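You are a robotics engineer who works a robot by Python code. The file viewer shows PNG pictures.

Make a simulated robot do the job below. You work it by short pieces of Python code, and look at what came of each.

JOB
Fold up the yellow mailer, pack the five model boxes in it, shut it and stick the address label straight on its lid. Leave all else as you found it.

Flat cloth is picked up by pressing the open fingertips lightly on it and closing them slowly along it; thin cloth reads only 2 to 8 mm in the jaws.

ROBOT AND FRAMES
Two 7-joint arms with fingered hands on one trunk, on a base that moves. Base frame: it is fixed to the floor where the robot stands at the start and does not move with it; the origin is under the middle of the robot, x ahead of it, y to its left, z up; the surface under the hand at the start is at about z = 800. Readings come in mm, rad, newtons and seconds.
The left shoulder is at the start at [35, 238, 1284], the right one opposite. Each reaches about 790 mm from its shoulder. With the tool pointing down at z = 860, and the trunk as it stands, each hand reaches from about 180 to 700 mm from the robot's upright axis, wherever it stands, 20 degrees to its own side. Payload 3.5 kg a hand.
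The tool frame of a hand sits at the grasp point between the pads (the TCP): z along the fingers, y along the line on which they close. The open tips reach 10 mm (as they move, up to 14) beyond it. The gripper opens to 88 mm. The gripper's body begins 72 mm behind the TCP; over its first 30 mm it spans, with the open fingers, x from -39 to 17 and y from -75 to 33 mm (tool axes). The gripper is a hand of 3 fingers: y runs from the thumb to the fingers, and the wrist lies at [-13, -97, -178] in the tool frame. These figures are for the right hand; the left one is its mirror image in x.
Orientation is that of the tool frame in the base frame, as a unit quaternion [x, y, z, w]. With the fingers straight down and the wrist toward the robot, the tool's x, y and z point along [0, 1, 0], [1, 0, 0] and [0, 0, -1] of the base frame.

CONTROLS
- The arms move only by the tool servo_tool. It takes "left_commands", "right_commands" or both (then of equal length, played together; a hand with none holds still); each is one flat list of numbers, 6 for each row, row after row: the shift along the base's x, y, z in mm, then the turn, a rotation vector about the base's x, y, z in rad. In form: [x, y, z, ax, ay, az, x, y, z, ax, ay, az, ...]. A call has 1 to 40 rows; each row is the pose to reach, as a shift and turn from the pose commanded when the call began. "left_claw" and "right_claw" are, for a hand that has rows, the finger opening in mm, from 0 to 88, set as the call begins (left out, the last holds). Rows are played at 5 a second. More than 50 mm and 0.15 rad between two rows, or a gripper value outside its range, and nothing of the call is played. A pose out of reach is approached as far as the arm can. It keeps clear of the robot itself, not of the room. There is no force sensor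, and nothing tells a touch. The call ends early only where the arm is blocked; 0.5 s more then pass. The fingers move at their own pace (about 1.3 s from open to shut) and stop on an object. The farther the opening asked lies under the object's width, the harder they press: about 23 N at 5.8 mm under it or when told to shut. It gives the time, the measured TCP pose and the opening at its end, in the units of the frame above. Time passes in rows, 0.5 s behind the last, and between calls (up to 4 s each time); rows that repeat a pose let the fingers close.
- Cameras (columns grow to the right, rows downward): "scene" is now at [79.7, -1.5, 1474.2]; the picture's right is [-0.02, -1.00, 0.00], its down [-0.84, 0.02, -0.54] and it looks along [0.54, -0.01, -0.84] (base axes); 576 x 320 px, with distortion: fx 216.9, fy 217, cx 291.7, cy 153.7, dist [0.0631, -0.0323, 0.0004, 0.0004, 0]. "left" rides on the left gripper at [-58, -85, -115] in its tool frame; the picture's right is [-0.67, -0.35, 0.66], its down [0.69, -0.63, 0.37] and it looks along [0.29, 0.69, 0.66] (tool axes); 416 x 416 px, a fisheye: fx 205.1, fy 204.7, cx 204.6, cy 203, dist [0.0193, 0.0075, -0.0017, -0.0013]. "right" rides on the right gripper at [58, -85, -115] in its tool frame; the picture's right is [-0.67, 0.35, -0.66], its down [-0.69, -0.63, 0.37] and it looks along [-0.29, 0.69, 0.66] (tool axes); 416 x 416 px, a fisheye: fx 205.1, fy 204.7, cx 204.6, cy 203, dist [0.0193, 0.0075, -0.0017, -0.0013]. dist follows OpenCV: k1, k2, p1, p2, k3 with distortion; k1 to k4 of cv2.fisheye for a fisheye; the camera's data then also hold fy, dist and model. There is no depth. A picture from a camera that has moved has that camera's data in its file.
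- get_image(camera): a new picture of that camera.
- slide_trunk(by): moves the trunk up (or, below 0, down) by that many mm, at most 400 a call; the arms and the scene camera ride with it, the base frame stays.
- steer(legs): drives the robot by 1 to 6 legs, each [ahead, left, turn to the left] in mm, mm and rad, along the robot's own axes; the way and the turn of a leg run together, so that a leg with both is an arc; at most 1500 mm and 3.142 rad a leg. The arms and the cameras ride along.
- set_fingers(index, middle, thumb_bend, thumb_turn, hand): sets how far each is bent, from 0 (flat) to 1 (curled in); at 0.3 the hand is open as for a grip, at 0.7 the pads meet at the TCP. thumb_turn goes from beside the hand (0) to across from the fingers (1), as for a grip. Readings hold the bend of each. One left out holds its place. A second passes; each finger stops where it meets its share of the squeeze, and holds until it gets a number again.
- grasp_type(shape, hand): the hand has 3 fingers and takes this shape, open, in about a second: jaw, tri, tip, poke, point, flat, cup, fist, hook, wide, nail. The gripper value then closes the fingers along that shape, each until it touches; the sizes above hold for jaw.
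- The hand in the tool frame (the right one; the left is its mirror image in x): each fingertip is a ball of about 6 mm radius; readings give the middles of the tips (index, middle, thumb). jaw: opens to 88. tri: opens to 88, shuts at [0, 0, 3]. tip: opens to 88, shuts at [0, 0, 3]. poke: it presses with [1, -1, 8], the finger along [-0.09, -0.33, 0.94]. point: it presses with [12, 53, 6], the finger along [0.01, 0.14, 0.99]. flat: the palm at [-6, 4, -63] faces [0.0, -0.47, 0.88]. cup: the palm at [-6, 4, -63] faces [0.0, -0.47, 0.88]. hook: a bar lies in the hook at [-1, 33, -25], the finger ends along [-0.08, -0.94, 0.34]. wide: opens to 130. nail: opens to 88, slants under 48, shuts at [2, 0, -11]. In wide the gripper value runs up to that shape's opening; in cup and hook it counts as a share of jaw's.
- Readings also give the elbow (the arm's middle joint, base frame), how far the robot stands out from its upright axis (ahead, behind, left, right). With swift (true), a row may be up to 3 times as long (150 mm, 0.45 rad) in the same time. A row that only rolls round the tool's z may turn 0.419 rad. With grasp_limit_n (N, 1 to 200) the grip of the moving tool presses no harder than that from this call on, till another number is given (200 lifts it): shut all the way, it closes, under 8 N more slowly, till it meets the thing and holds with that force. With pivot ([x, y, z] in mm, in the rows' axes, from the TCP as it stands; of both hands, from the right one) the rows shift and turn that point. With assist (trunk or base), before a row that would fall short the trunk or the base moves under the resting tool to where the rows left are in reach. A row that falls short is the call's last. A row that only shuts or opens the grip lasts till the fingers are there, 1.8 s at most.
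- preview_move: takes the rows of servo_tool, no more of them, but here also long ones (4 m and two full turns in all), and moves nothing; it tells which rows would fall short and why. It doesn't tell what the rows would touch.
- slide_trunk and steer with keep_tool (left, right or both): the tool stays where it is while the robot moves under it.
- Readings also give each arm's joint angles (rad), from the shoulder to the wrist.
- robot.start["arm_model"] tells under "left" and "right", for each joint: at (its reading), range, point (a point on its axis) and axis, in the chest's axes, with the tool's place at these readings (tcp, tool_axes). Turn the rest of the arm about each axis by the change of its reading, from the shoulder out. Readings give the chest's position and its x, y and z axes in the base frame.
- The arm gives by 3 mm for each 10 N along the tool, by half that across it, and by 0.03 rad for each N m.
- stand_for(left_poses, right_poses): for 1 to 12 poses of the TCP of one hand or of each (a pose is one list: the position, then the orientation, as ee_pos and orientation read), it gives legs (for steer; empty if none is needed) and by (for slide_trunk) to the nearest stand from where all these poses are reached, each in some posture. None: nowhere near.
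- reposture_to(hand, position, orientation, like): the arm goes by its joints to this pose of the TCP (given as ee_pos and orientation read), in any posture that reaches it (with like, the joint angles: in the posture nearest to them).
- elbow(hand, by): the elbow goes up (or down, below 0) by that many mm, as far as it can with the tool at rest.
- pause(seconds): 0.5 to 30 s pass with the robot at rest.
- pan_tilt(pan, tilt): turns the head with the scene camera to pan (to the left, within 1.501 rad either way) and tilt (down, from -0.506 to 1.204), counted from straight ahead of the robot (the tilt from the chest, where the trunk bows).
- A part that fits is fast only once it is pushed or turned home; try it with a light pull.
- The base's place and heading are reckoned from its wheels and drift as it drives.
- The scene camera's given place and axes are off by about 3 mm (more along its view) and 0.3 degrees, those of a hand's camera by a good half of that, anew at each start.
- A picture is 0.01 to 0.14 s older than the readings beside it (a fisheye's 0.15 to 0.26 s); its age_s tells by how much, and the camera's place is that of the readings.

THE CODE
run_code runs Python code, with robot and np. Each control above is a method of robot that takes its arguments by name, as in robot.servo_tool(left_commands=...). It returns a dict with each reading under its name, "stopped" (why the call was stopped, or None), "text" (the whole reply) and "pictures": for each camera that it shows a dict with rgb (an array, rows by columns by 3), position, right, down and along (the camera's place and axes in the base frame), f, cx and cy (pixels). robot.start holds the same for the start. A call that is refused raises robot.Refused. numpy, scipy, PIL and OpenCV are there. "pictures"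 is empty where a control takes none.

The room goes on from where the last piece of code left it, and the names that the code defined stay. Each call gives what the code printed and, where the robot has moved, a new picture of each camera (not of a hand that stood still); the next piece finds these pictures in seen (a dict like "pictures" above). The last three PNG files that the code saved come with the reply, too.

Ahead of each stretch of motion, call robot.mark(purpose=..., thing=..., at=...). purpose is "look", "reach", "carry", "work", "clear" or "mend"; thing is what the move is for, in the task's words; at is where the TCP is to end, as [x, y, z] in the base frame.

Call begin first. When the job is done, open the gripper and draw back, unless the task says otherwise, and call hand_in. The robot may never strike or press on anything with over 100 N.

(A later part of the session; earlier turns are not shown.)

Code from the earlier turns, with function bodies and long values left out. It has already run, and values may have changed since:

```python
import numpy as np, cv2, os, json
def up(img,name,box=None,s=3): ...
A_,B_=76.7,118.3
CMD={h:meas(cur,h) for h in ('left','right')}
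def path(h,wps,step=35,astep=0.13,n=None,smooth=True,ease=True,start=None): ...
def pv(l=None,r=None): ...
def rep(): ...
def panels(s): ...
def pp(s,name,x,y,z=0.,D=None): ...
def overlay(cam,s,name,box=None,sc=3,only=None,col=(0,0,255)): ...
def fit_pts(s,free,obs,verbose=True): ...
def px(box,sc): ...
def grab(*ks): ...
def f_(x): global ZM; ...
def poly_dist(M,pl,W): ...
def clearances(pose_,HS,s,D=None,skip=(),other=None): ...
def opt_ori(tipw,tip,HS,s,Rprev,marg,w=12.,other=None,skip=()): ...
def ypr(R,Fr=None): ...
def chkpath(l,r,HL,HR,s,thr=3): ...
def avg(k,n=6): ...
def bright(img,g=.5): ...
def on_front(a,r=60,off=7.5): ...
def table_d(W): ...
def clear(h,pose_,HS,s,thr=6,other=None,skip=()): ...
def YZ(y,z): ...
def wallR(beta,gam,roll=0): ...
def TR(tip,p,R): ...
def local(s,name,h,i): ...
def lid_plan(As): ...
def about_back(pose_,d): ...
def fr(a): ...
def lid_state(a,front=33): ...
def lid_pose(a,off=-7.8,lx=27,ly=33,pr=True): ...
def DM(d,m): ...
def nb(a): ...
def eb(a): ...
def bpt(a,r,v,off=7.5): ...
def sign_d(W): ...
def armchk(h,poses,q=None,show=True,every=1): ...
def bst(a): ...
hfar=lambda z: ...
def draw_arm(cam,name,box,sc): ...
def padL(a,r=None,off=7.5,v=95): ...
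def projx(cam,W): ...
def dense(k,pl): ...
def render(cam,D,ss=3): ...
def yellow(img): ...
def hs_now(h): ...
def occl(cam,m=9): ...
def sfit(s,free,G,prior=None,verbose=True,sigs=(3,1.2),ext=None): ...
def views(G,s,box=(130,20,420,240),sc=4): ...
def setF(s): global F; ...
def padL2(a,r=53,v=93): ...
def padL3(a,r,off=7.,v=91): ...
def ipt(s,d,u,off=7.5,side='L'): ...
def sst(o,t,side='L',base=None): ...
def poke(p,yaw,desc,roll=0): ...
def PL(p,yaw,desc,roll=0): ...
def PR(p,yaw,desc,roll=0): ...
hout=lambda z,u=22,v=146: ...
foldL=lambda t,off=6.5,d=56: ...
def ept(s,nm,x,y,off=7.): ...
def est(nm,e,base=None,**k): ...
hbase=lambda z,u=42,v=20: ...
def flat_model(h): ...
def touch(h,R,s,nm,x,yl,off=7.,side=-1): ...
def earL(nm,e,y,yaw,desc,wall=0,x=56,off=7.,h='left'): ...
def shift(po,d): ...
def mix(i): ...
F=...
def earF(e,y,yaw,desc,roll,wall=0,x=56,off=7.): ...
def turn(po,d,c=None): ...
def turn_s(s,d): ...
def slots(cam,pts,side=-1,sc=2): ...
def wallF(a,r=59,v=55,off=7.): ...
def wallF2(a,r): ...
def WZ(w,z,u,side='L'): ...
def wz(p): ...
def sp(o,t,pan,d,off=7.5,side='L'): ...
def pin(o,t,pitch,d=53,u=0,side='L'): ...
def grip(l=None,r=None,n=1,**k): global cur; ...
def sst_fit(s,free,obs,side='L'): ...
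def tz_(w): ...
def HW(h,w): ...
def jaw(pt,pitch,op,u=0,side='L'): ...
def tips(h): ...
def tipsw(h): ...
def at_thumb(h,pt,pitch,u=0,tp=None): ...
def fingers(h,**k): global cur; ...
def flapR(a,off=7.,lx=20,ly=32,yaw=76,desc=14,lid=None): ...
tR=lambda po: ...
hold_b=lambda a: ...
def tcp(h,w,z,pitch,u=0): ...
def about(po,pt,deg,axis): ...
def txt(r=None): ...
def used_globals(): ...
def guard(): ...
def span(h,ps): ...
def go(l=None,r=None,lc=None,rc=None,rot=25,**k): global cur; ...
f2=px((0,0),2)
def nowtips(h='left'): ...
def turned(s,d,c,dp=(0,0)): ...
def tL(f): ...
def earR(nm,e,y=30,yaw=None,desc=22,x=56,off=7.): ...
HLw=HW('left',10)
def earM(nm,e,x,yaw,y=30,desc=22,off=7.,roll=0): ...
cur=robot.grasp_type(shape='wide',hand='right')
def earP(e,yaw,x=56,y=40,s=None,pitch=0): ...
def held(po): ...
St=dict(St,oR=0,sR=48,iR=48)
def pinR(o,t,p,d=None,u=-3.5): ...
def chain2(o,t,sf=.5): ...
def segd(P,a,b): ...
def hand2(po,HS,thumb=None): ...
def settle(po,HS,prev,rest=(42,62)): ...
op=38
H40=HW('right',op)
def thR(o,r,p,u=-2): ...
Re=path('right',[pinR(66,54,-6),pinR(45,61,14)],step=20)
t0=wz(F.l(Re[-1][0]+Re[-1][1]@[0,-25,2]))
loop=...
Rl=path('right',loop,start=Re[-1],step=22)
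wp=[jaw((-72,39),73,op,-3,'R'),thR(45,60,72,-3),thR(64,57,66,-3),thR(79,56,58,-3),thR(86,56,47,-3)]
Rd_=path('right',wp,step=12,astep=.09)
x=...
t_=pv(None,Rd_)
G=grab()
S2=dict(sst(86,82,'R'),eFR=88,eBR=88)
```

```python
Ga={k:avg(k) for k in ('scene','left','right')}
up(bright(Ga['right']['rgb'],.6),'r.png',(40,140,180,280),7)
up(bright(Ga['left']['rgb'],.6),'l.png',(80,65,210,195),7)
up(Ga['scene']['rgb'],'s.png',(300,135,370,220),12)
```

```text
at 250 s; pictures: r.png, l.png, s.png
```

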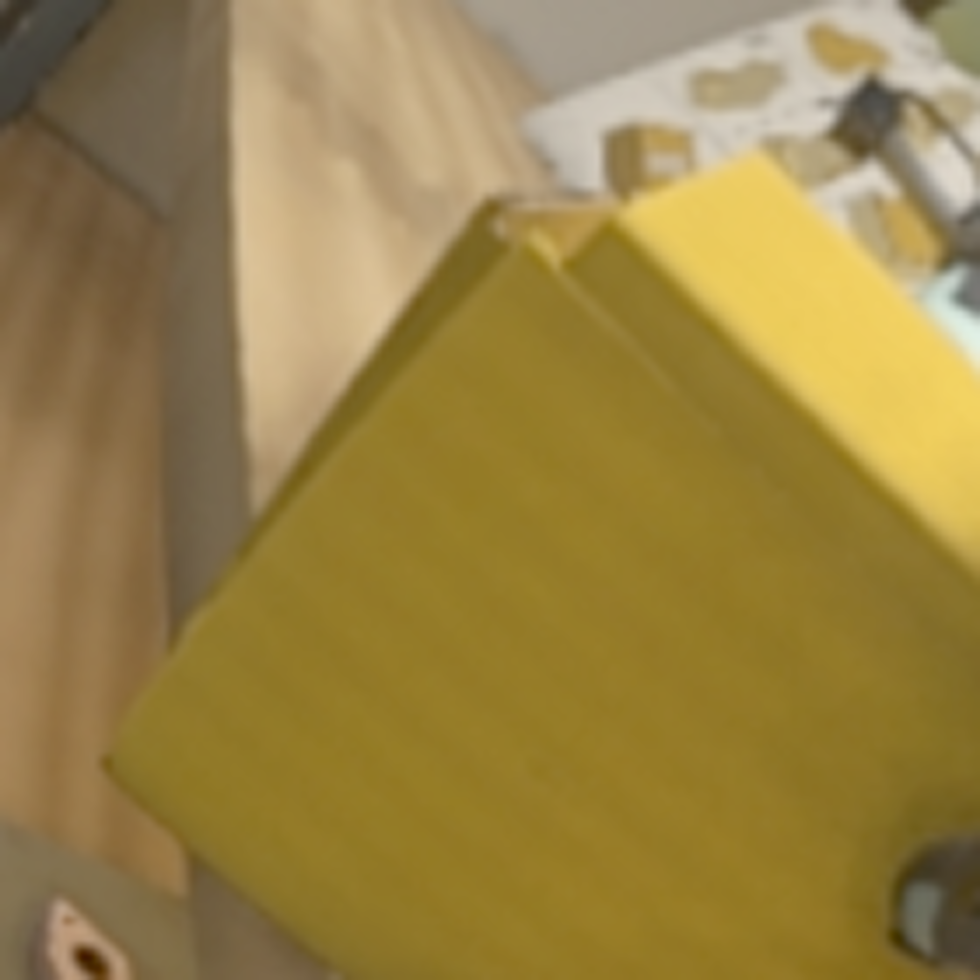

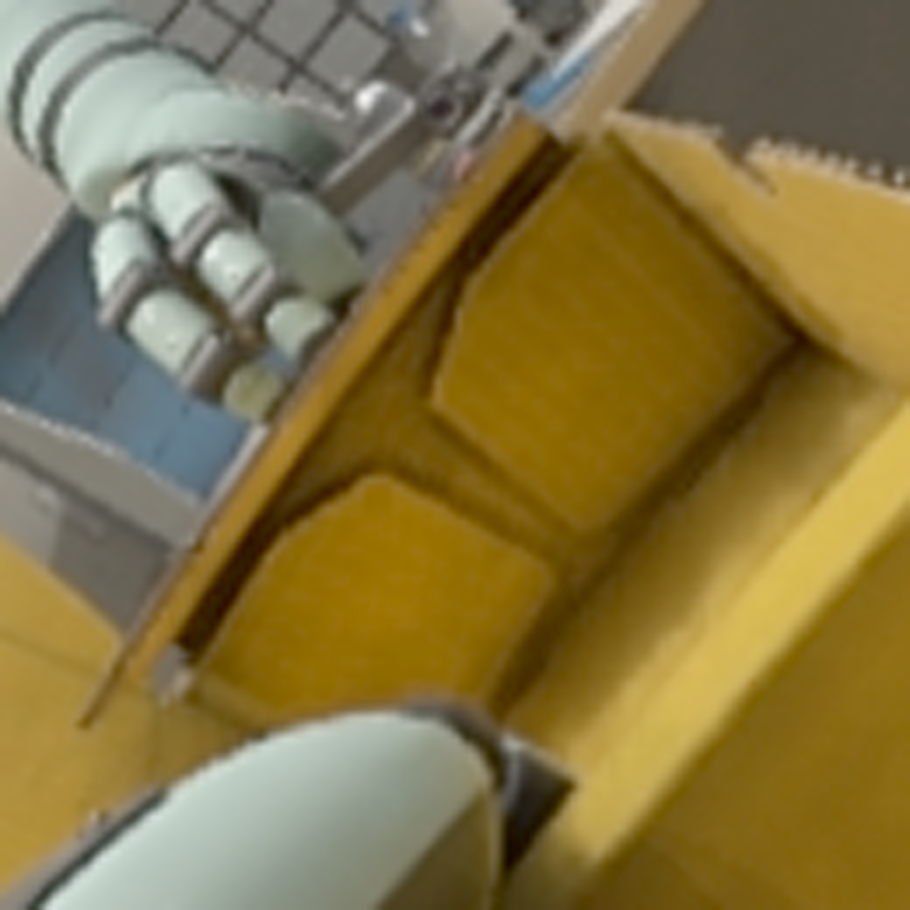

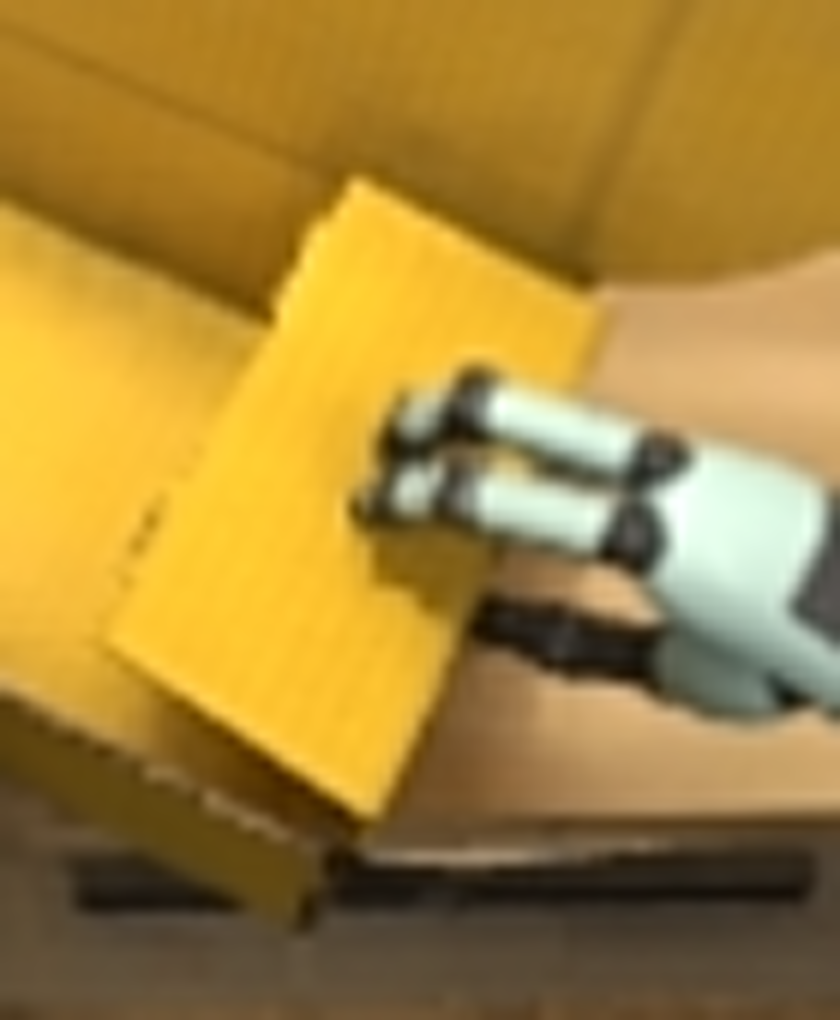

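```python
cr,cl,cs=Ga['right'],Ga['left'],Ga['scene']; fr_=px((40,140),7); fs_=px((300,135),12); fl_=px((80,65),7)
print(F.l(pp(St,'oR',0,77.5)))
obs=[(cr,fr_(106,764),'oR',0,-77.5,-1.5),(cr,fr_(528,240),'oR',73,-77.5,-1.5),(cr,fr_(620,215),'iR',0,-74,-1.5),(cr,fr_(760,152),'iR',70.5,-71.5,-1.5),(cs,fs_(108,640),'iR',70.5,-71.5,-1.5),(cs,fs_(355,178),'iR',70.5,71.5,-1.5),(cs,fs_(378,820),'iR',0,-74,-1.5),(cs,fs_(607,315),'iR',0,74,-1.5),(cl,fl_(85,720),'iR',70.5,71.5,0),(cl,fl_(520,105),'iR',70.5,-71.5,0),(cr,f2(398,692),'oR',0,77.5,-1.5),(cl,fl_(803,338),'base',-75.2,-113.2,1.5)]
S3=fit_pts(sst(85,82,'R'),['x','y','yaw','oR','sR','iR'],obs); print(local(S3,'oR','right',2),[local(S3,'iR','right',i) for i in (0,1)])
overlay(cr,S3,'r.png',(40,140,180,280),7,only=['oR','sR','iR','front'])
```

```text
[  77.5 -118.3    1.5]
{'x': 410.0, 'y': 111.2, 'yaw': -24.3, 'oR': 87.3, 'sR': -19.4, 'iR': 100.9} res px [0.1 1.8 0.8 0.5 0.2 0.5 0.2 0.7 1.3 0.5 0.6 1.6]
[ 55.2  -6.2 -10.8] [array([ 29.7, -10.2,  -8.4]), array([29.1,  3.6, -7.4])]
at 250 s; pictures: r.png
```

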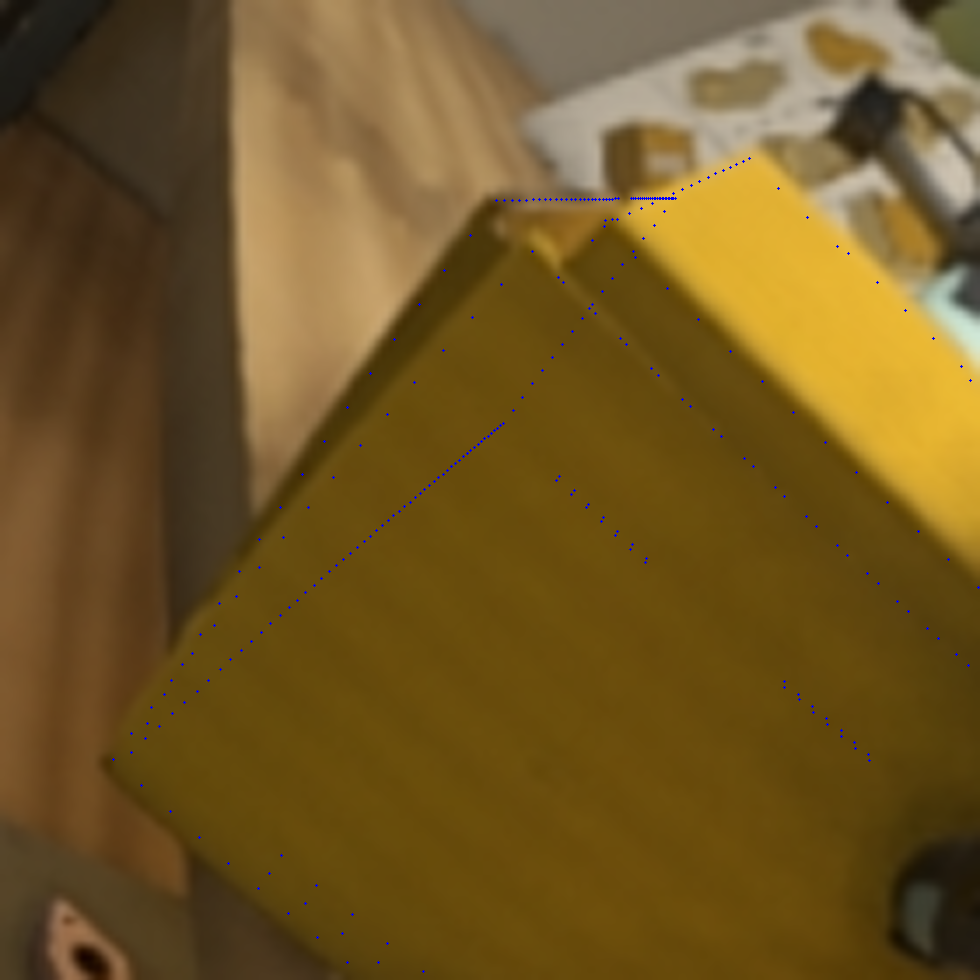

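```python
wp=[thR(88.5,56,32,-3),thR(89,55,14,-3),thR(89,48,0,-3)]
Rd_=path('right',wp,step=10,astep=.09); t_=pv(None,Rd_); assert 'short' not in t_
robot.mark(purpose='work',thing='right inner wall of the yellow mailer: fold down over the ears',at=Rd_[-1][0].round(0).tolist())
go(None,Rd_,rot=50)
Ga={k:avg(k) for k in ('scene','left','right')}; S2=dict(sst(88,139,'R'),eFR=89,eBR=89); print(tipsw('right').tolist())
up(bright(Ga['right']['rgb'],.6),'r.png',None,2)
up(bright(Ga['left']['rgb'],.6),'l.png',(80,65,210,195),7)
overlay(Ga['scene'],S2,'s.png',(240,120,370,220),8)
```

```text
preview: every row is in reach
right fingertips at the last pose, as now bent (base frame): [[370.0, 45.0, 850.0], [384.0, 38.0, 850.0], [353.0, -3.0, 850.0]]
right 11 rows, span 28 mm 47 deg
left t 253.6 tcp [ -7.5 113.7  13.1] err [ 1.1 -0.2 -0.9] rot [ 0.007 -0.001  0.005] w 7.1 tips [[-12.8, 106.2, 10.5], [1.5, 106.8, 12.4], [-7.3, 122.6, 10.1]] elbow [255.4, 409.0, 1065.9]
right t 253.6 tcp [  -4.7 -100.4   53.3] err [-1.7  1.2  1.2] rot [ 0.007 -0.003 -0.004] w 39.4 tips [[-9.4, -74.7, 51.4], [4.2, -75.5, 50.6], [-4.5, -126.5, 51.7]] elbow [201.9, -323.5, 1071.9]
[[43.6, 51.4], [42.8, 50.6], [-8.2, 51.7]]
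at 254 s; pictures: scene, right, r.png, l.png, s.png
```

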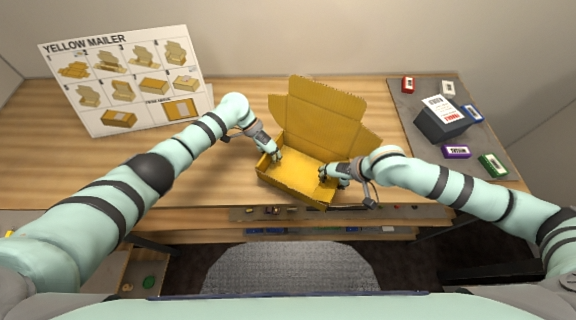

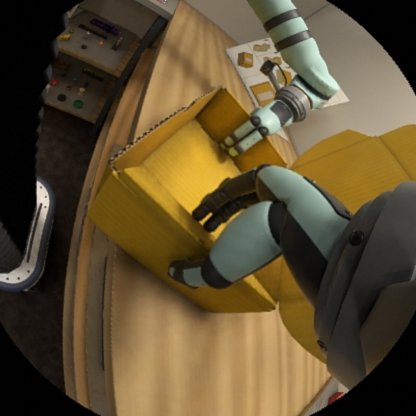

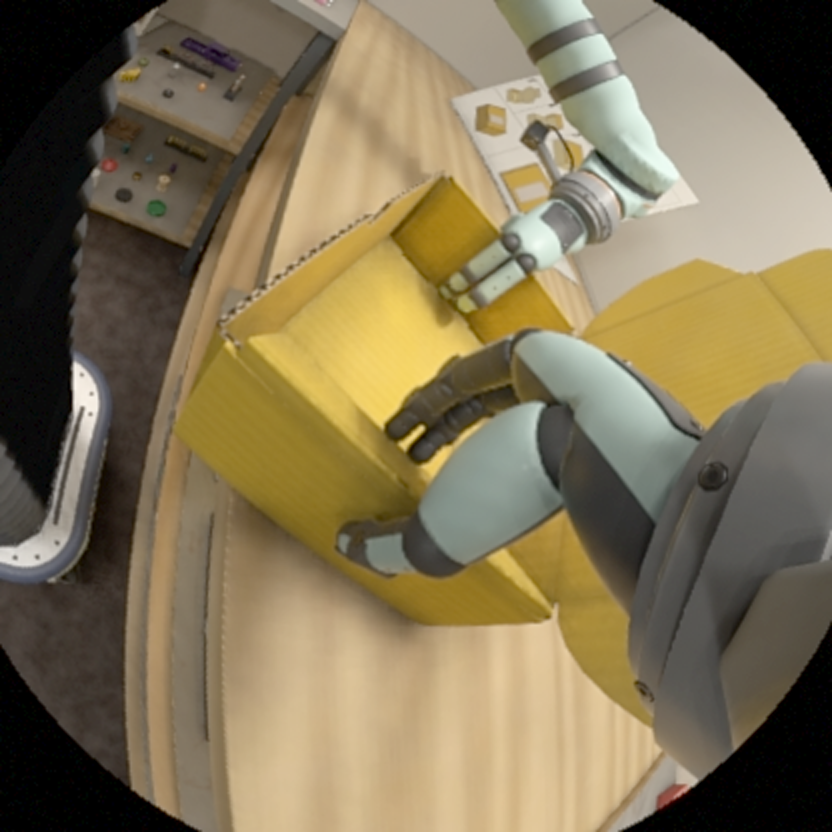

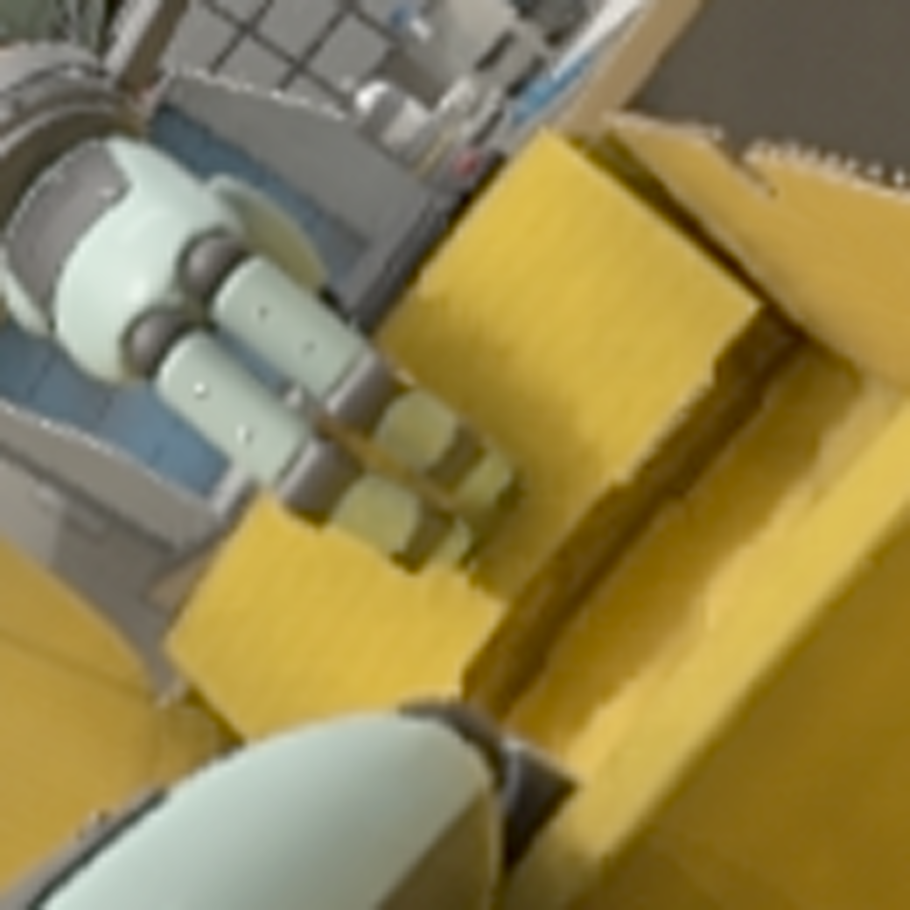

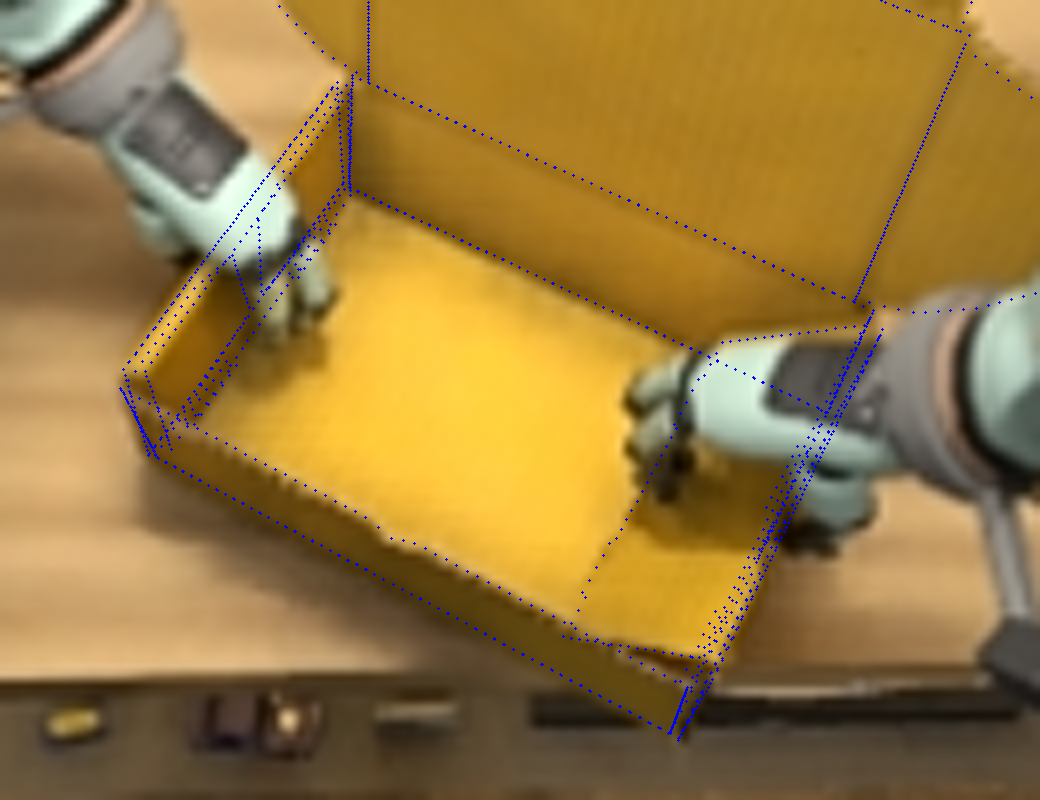

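```python
cr,cl,cs=Ga['right'],Ga['left'],Ga['scene']
obs=[(cr,f2(176,430),'oR',0,-77.5,-1.5),(cr,f2(229,341),'oR',73,-77.5,-1.5),(cr,f2(250,337),'iR',0,-74,-1.5),(cl,fl_(548,130),'iR',0,-74,-1.5),(cl,fl_(163,645),'iR',0,74,-1.5),(cl,fl_(760,305),'iR',70.5,-71.5,-1.5),(cr,f2(552,620),'oR',73,77.5,-1.5),(cr,f2(422,624),'oR',0,77.5,-1.5),(cl,fl_(803,338),'base',-75.2,-113.2,1.5)]
S3=fit_pts(sst(88,139,'R'),['x','y','yaw','oR','sR','iR'],obs); print(local(S3,'oR','right',2),[local(S3,'iR','right',i) for i in (0,1)])
Ra=path('right',[thR(90,32,-1,-3)],n=3,ease=False)
robot.mark(purpose='work',thing='right inner wall of the yellow mailer: tabs into the slots',at=tcp('right',4,21,-1,-3)[0].round(0).tolist())
go(None,Ra); print(tipsw('right').tolist())
Rb=path('right',[tcp('right',5,22,-1,-3)],n=4,ease=False)
go(None,Rb,rc=0); print(tipsw('right').tolist(),tips('right').tolist())
Ga={k:avg(k) for k in ('scene','left','right')}; print(nowtips('right'))
up(bright(Ga['right']['rgb'],.6),'r.png',None,2)
up(bright(Ga['left']['rgb'],.6),'l.png',(80,65,210,195),7)
up(Ga['scene']['rgb'],'s.png',(240,120,370,220),8)
```

```text
{'x': 410.8, 'y': 110.7, 'yaw': -24.6, 'oR': 90.0, 'sR': -23.8, 'iR': 159.2} res px [0.7 0.7 0.3 0.8 0.7 0.1 2.2 1.9 1.5]
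[50.2 -5.8 -9.1] [array([ 53.3, -10.1, -11.7]), array([ 53.1,   3.5, -10.4])]
right 3 rows, span 16 mm 1 deg
left t 254.9 tcp [ -7.5 113.7  13.1] err [ 1.1 -0.2 -0.9] rot [ 0.009 -0.     0.005] w 7.1 tips [[-12.8, 106.2, 10.5], [1.5, 106.8, 12.4], [-7.3, 122.6, 10.1]] elbow [255.4, 409.0, 1065.9]
right t 254.9 tcp [ -5.1 -99.7  36. ] err [-2.1  1.   0.2] rot [ 0.002 -0.005  0.   ] w 37.3 tips [[-9.9, -74.0, 33.5], [4.3, -75.0, 31.6], [-5.4, -125.8, 33.1]] elbow [199.7, -318.7, 1063.8]
[[44.3, 33.5], [43.3, 31.6], [-7.5, 33.1]]
right 4 rows, span 19 mm 0 deg
left t 256.0 tcp [ -7.7 113.7  13.1] err [ 1.  -0.2 -0.9] rot [ 0.007 -0.001  0.005] w 7.1 tips [[-13.7, 105.2, 10.8], [1.3, 106.9, 12.4], [-7.4, 122.6, 10.1]] elbow [255.4, 409.0, 1065.9]
right t 256.0 tcp [  -3.6 -110.4   24.9] err [-0.6  2.9  2.9] rot [ 0.012 -0.003  0.002] w 32.2 tips [[-9.2, -88.3, 21.8], [5.6, -86.5, 22.1], [-4.8, -127.8, 22.5]] elbow [189.8, -324.9, 1065.7]
[[30.0, 21.8], [31.8, 22.1], [-9.5, 22.5]] [[5.6, 22.1, 3.0], [-9.2, 23.8, 2.7], [1.3, -17.4, 2.5]]
[[  -8.7  -95.5   19. ]
 [   6.1  -94.1   19. ]
 [  -4.5 -125.6   22. ]]
at 258 s; pictures: scene, right, r.png, l.png, s.png
```

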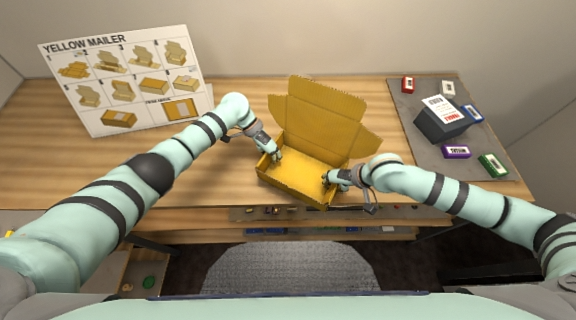

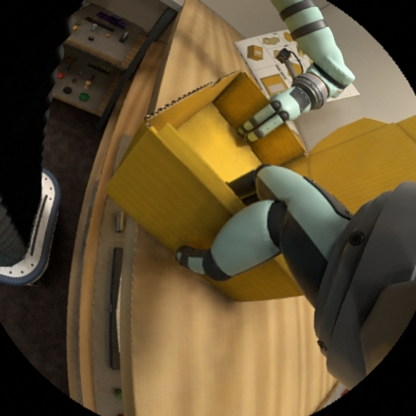

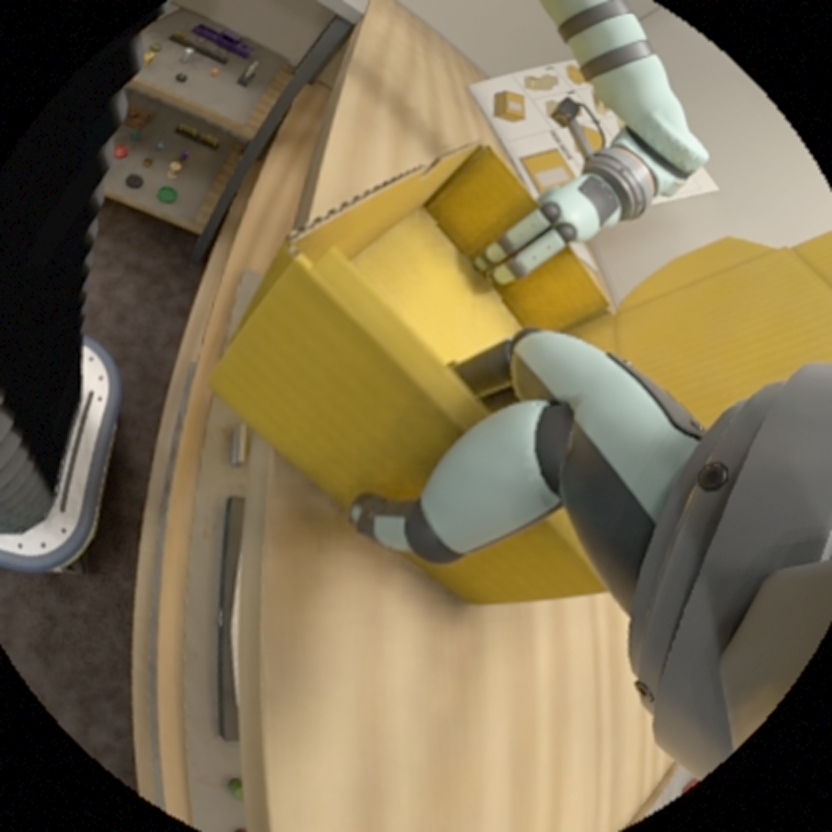

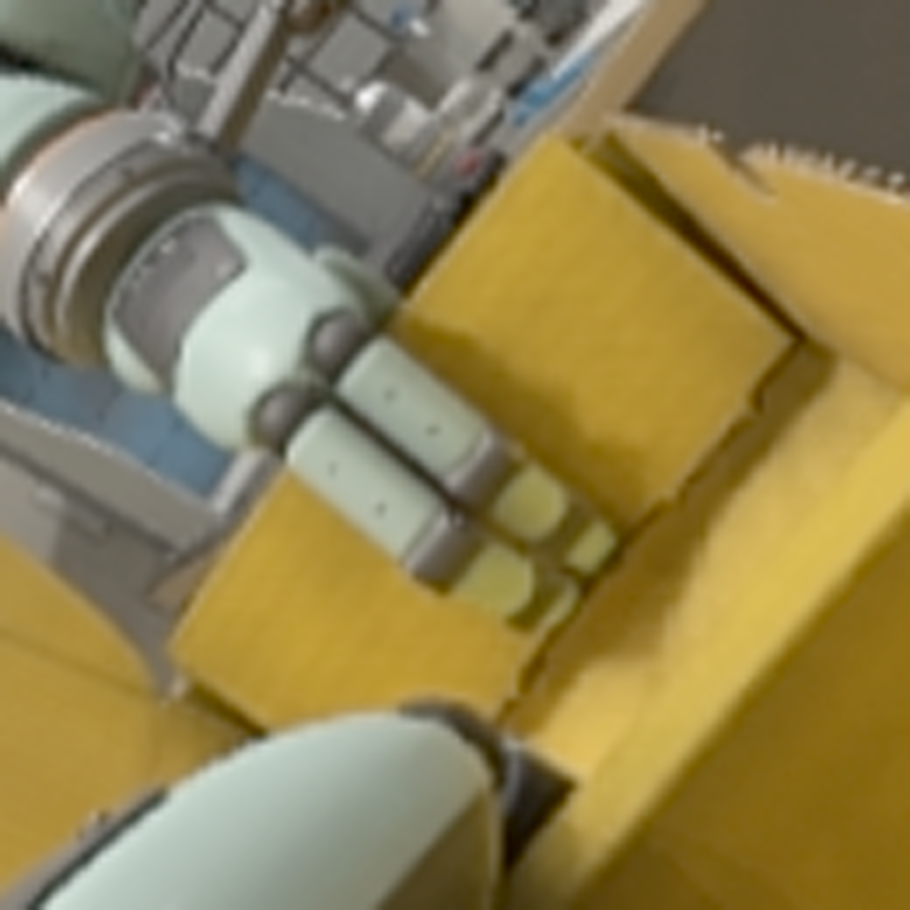

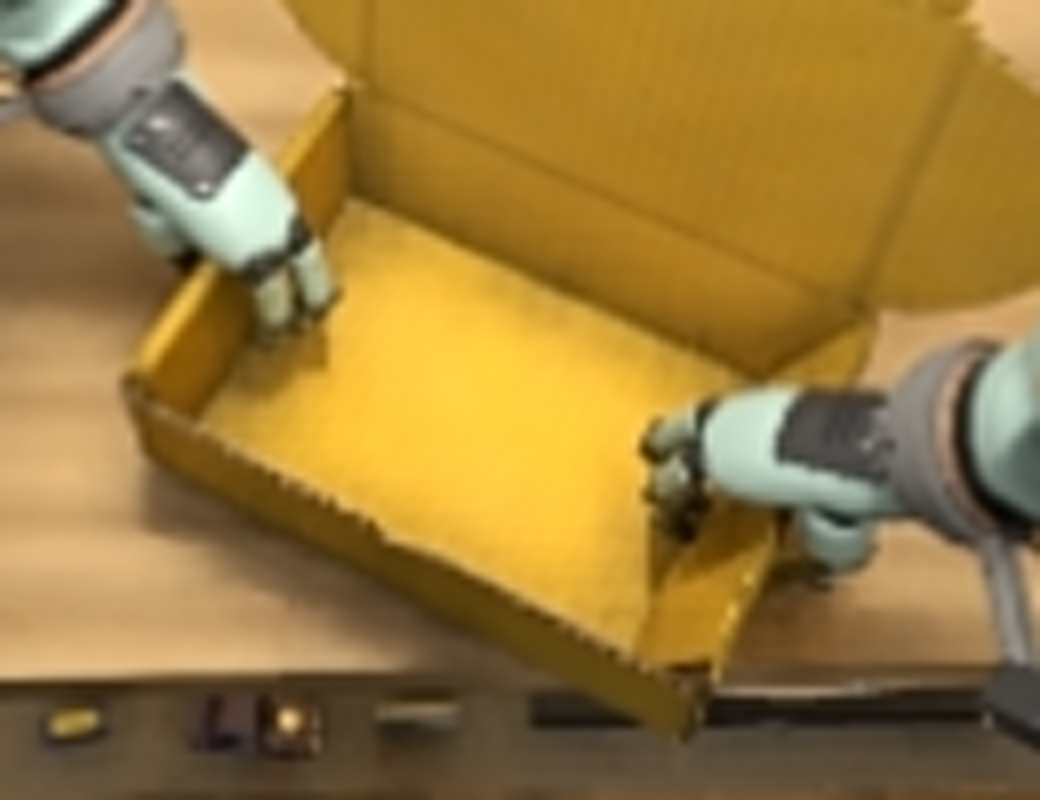

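```python
up(bright(Ga['right']['rgb'],.6),'r.png',(120,95,210,185),11)
up(bright(Ga['scene']['rgb'],.8),'s.png',(305,150,360,220),15)
print(robot.preview_move(right_commands=[0]*6)['text'])
```

```text
every row is in reach
right fingertips at the last pose, as now bent (base frame): [[360.0, 24.0, 819.0], [374.0, 19.0, 819.0], [353.0, 0.0, 822.0]]
at 259 s; pictures: scene, right, r.png, s.png
```

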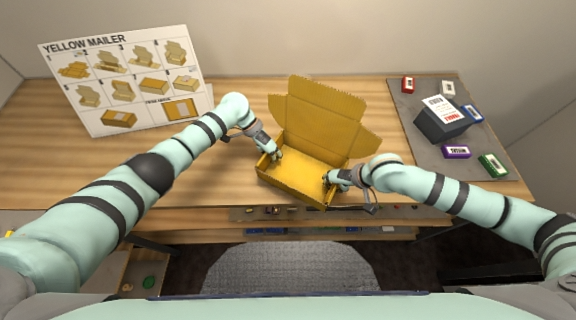

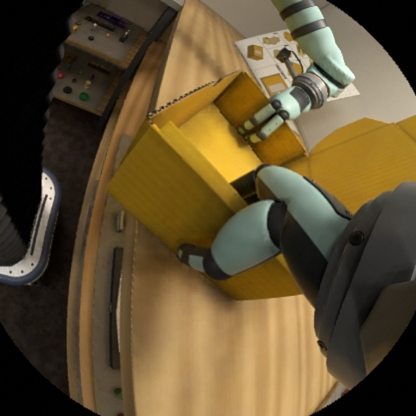

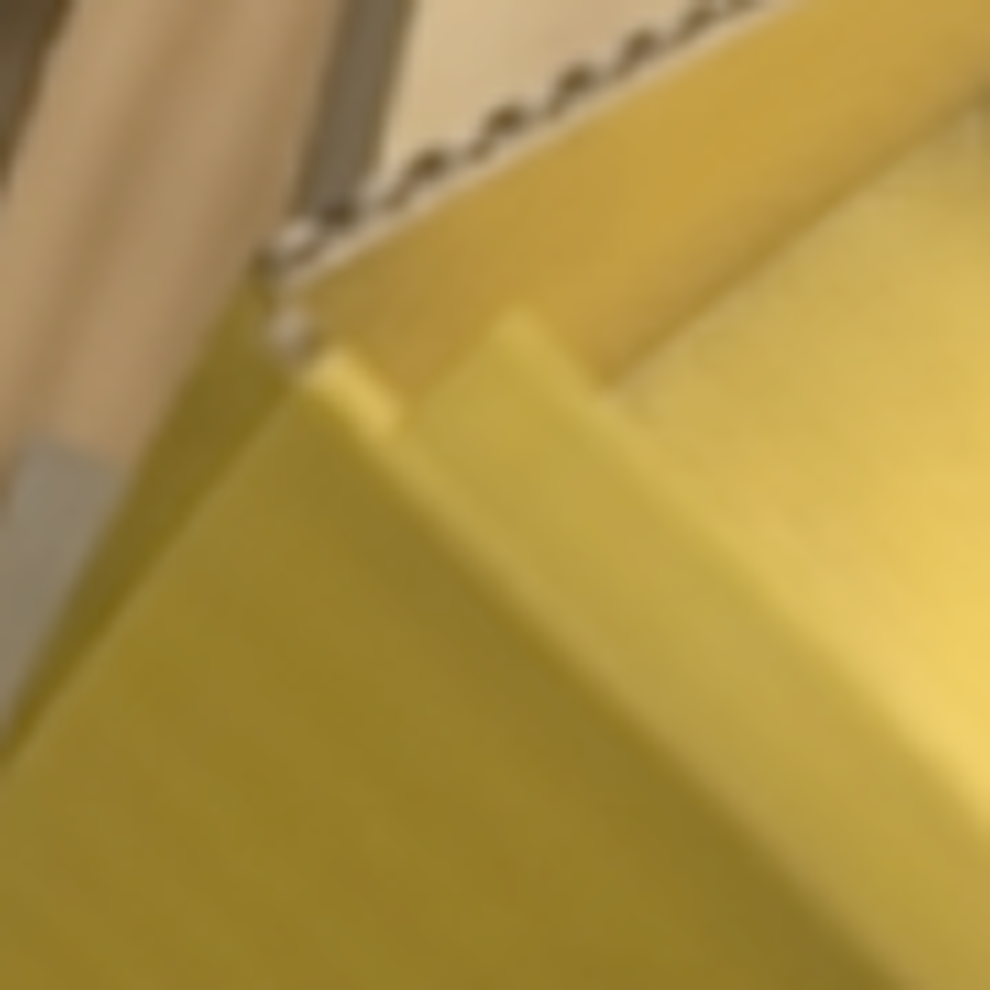

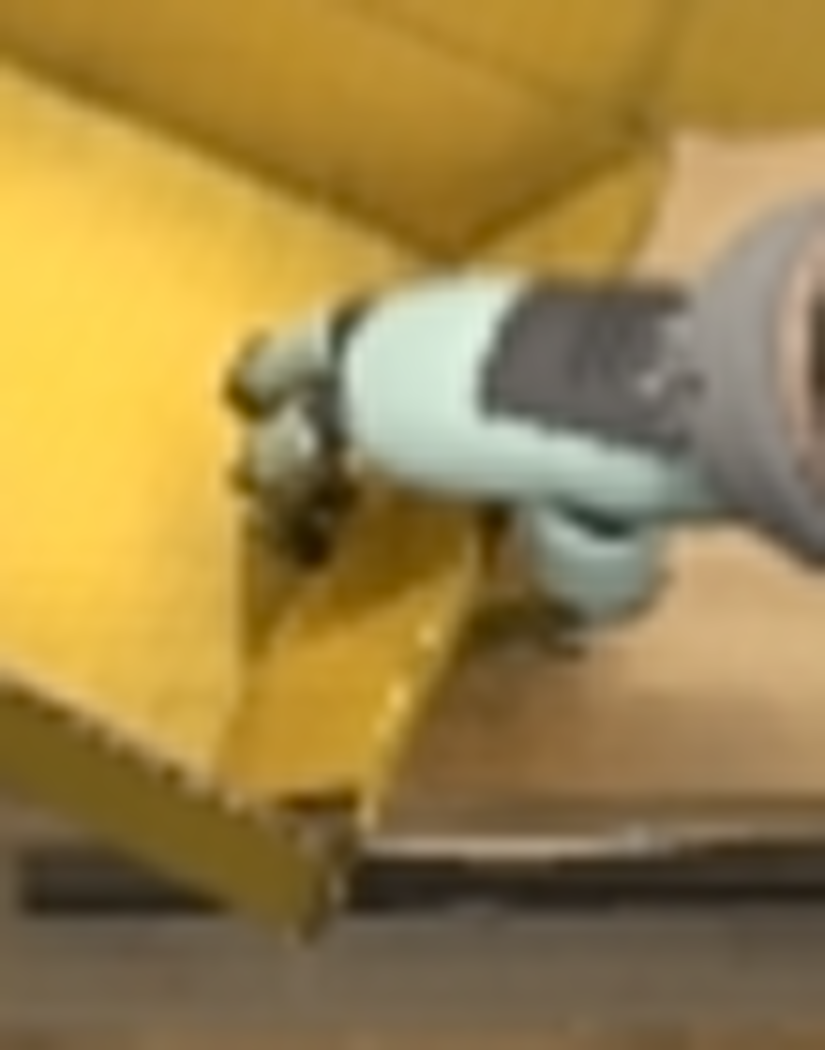

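```python
print(nowtips('right'))
Ga={k:avg(k) for k in ('scene','left','right')}; print(nowtips('right'))
up(bright(Ga['right']['rgb'],.6),'r.png',(120,95,210,185),11)
up(bright(Ga['left']['rgb'],.6),'l.png',(80,65,210,195),7)
up(bright(Ga['scene']['rgb'],.8),'s.png',(305,150,360,220),15)
```

```text
[[  -9.2  -99.1   19. ]
 [   5.6  -97.6   19. ]
 [  -5.3 -123.8   22. ]]
[[  -9.2  -99.1   19. ]
 [   5.6  -97.6   19. ]
 [  -5.3 -123.8   22. ]]
at 259 s; pictures: scene, r.png, l.png, s.png
```

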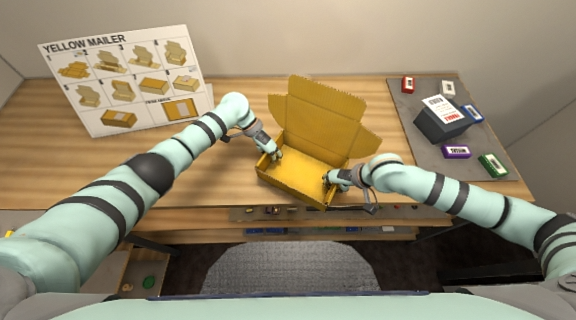

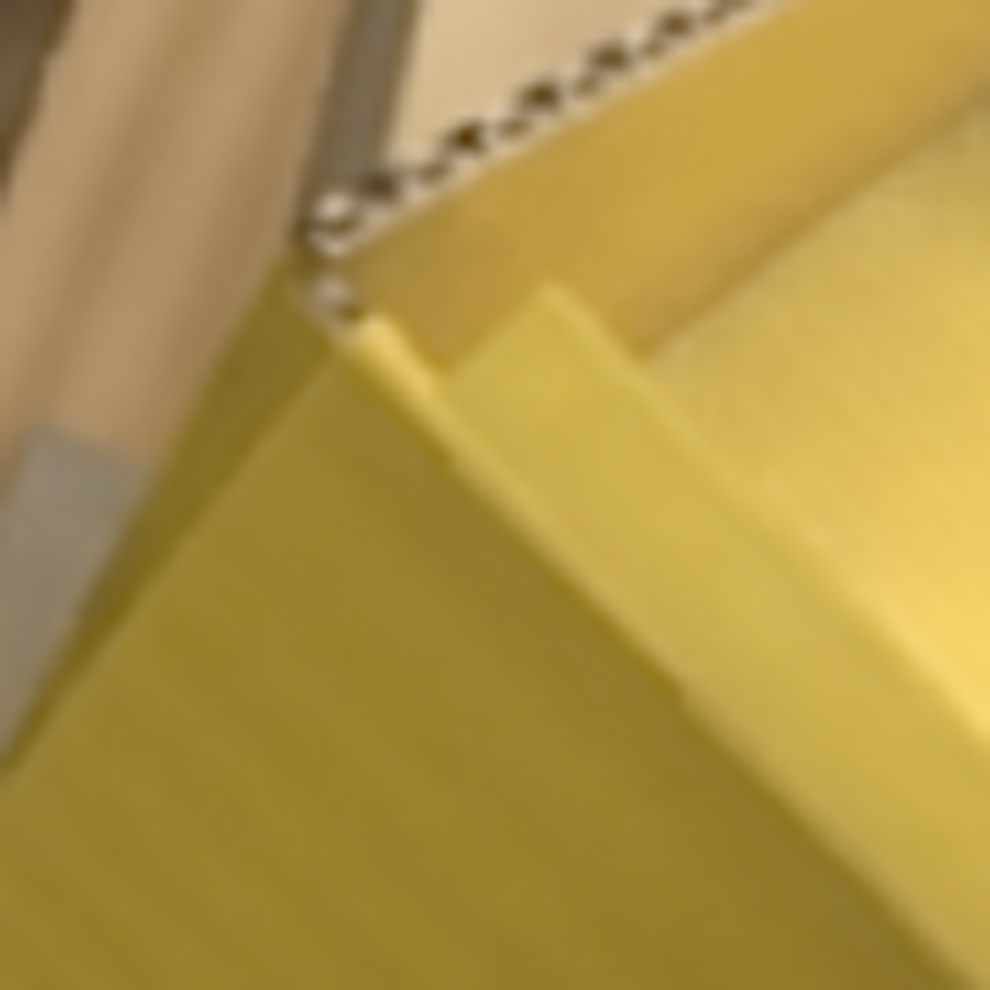

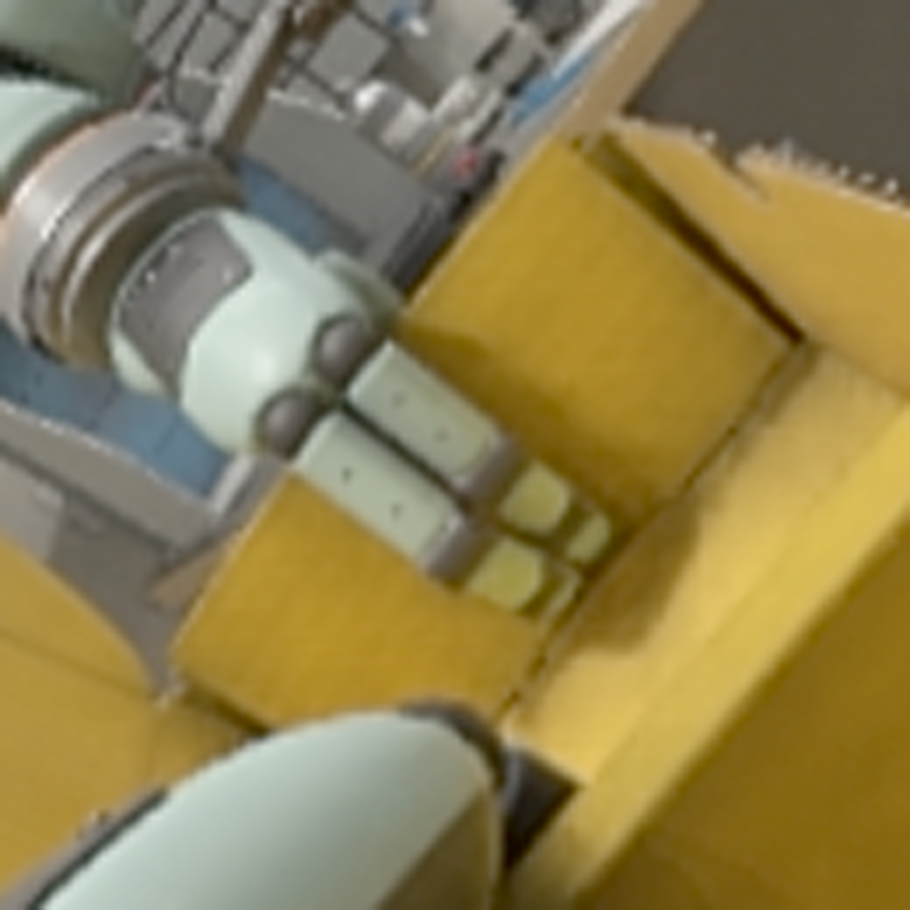

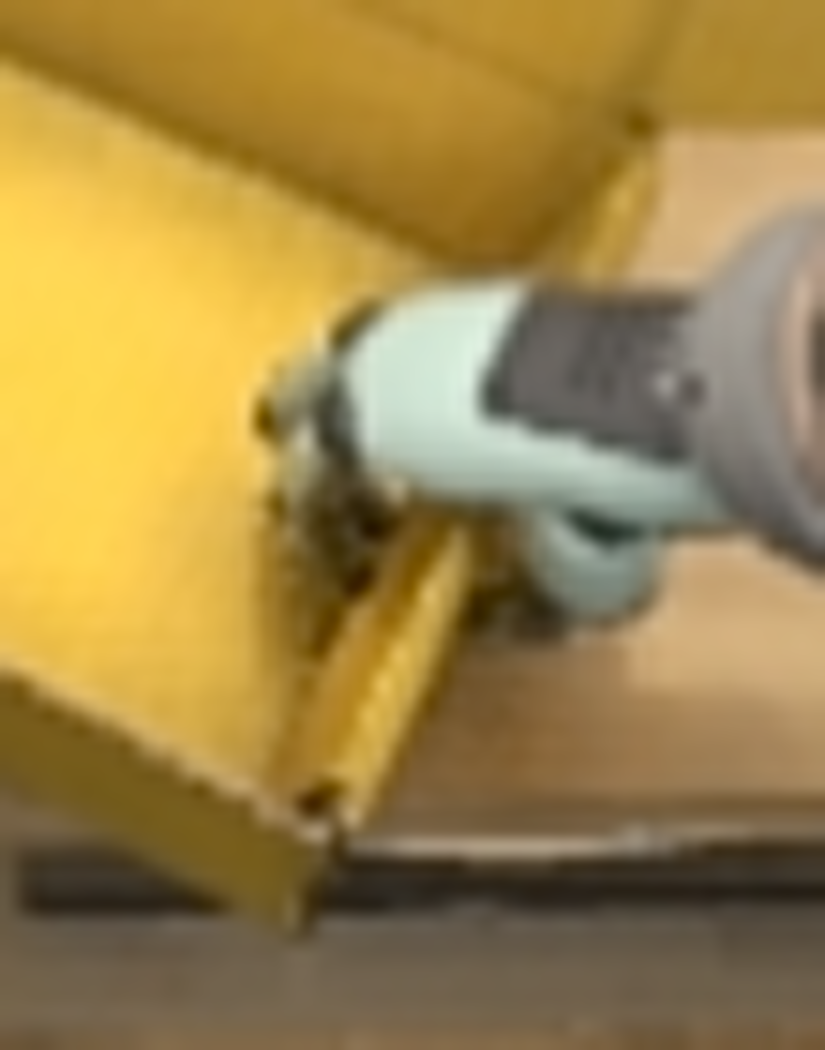

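```python
th_=F.l(CMD['right'][0]+CMD['right'][1]@[0,-12,2])
tgt=about(CMD['right'],th_,5,[1,0,0]); print(ypr(tgt[1])); assert abs(ypr(tgt[1])[1]-4)<1.5
robot.mark(purpose='work',thing='right inner wall of the yellow mailer: tabs into the slots',at=tgt[0].round(0).tolist())
go(None,path('right',[tgt],n=6,ease=False)); print(tipsw('right').tolist(),tips('right').tolist(),cur['right_bend'])
Ga={k:avg(k) for k in ('scene','left','right')}; print(nowtips('right'))
up(bright(Ga['right']['rgb'],.6),'r.png',(120,95,210,185),11)
up(bright(Ga['left']['rgb'],.6),'l.png',(80,65,210,195),7)
up(bright(Ga['scene']['rgb'],.8),'s.png',(305,150,360,220),15)
```

```text
[90.  4.  0.]
right 6 rows, span 1 mm 5 deg
left t 260.2 tcp [ -7.7 114.   13.5] err [ 0.9  0.1 -0.5] rot [ 0.011 -0.     0.005] w 6.6 tips [[-12.8, 107.8, 12.0], [1.3, 107.0, 12.3], [-6.8, 122.0, 10.9]] elbow [253.2, 409.6, 1062.2]
right t 260.2 tcp [  -3.7 -113.6   22.6] err [-0.7 -0.1 -0.4] rot [-0.003  0.005  0.   ] w 17.1 tips [[-7.7, -100.3, 21.6], [5.7, -100.6, 21.7], [-5.4, -122.4, 22.7]] elbow [176.9, -334.0, 1066.5]
[[18.0, 21.6], [17.7, 21.7], [-4.1, 22.7]] [[4.0, 13.2, 1.9], [-9.4, 12.9, 1.7], [1.7, -8.8, -0.7]] [0.65, 0.64, 0.63, 1.0]
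[[  -7.9  -99.6   22. ]
 [   5.5  -99.9   22. ]
 [  -5.3 -121.5   23. ]]
at 260 s; pictures: scene, right, r.png, l.png, s.png
```

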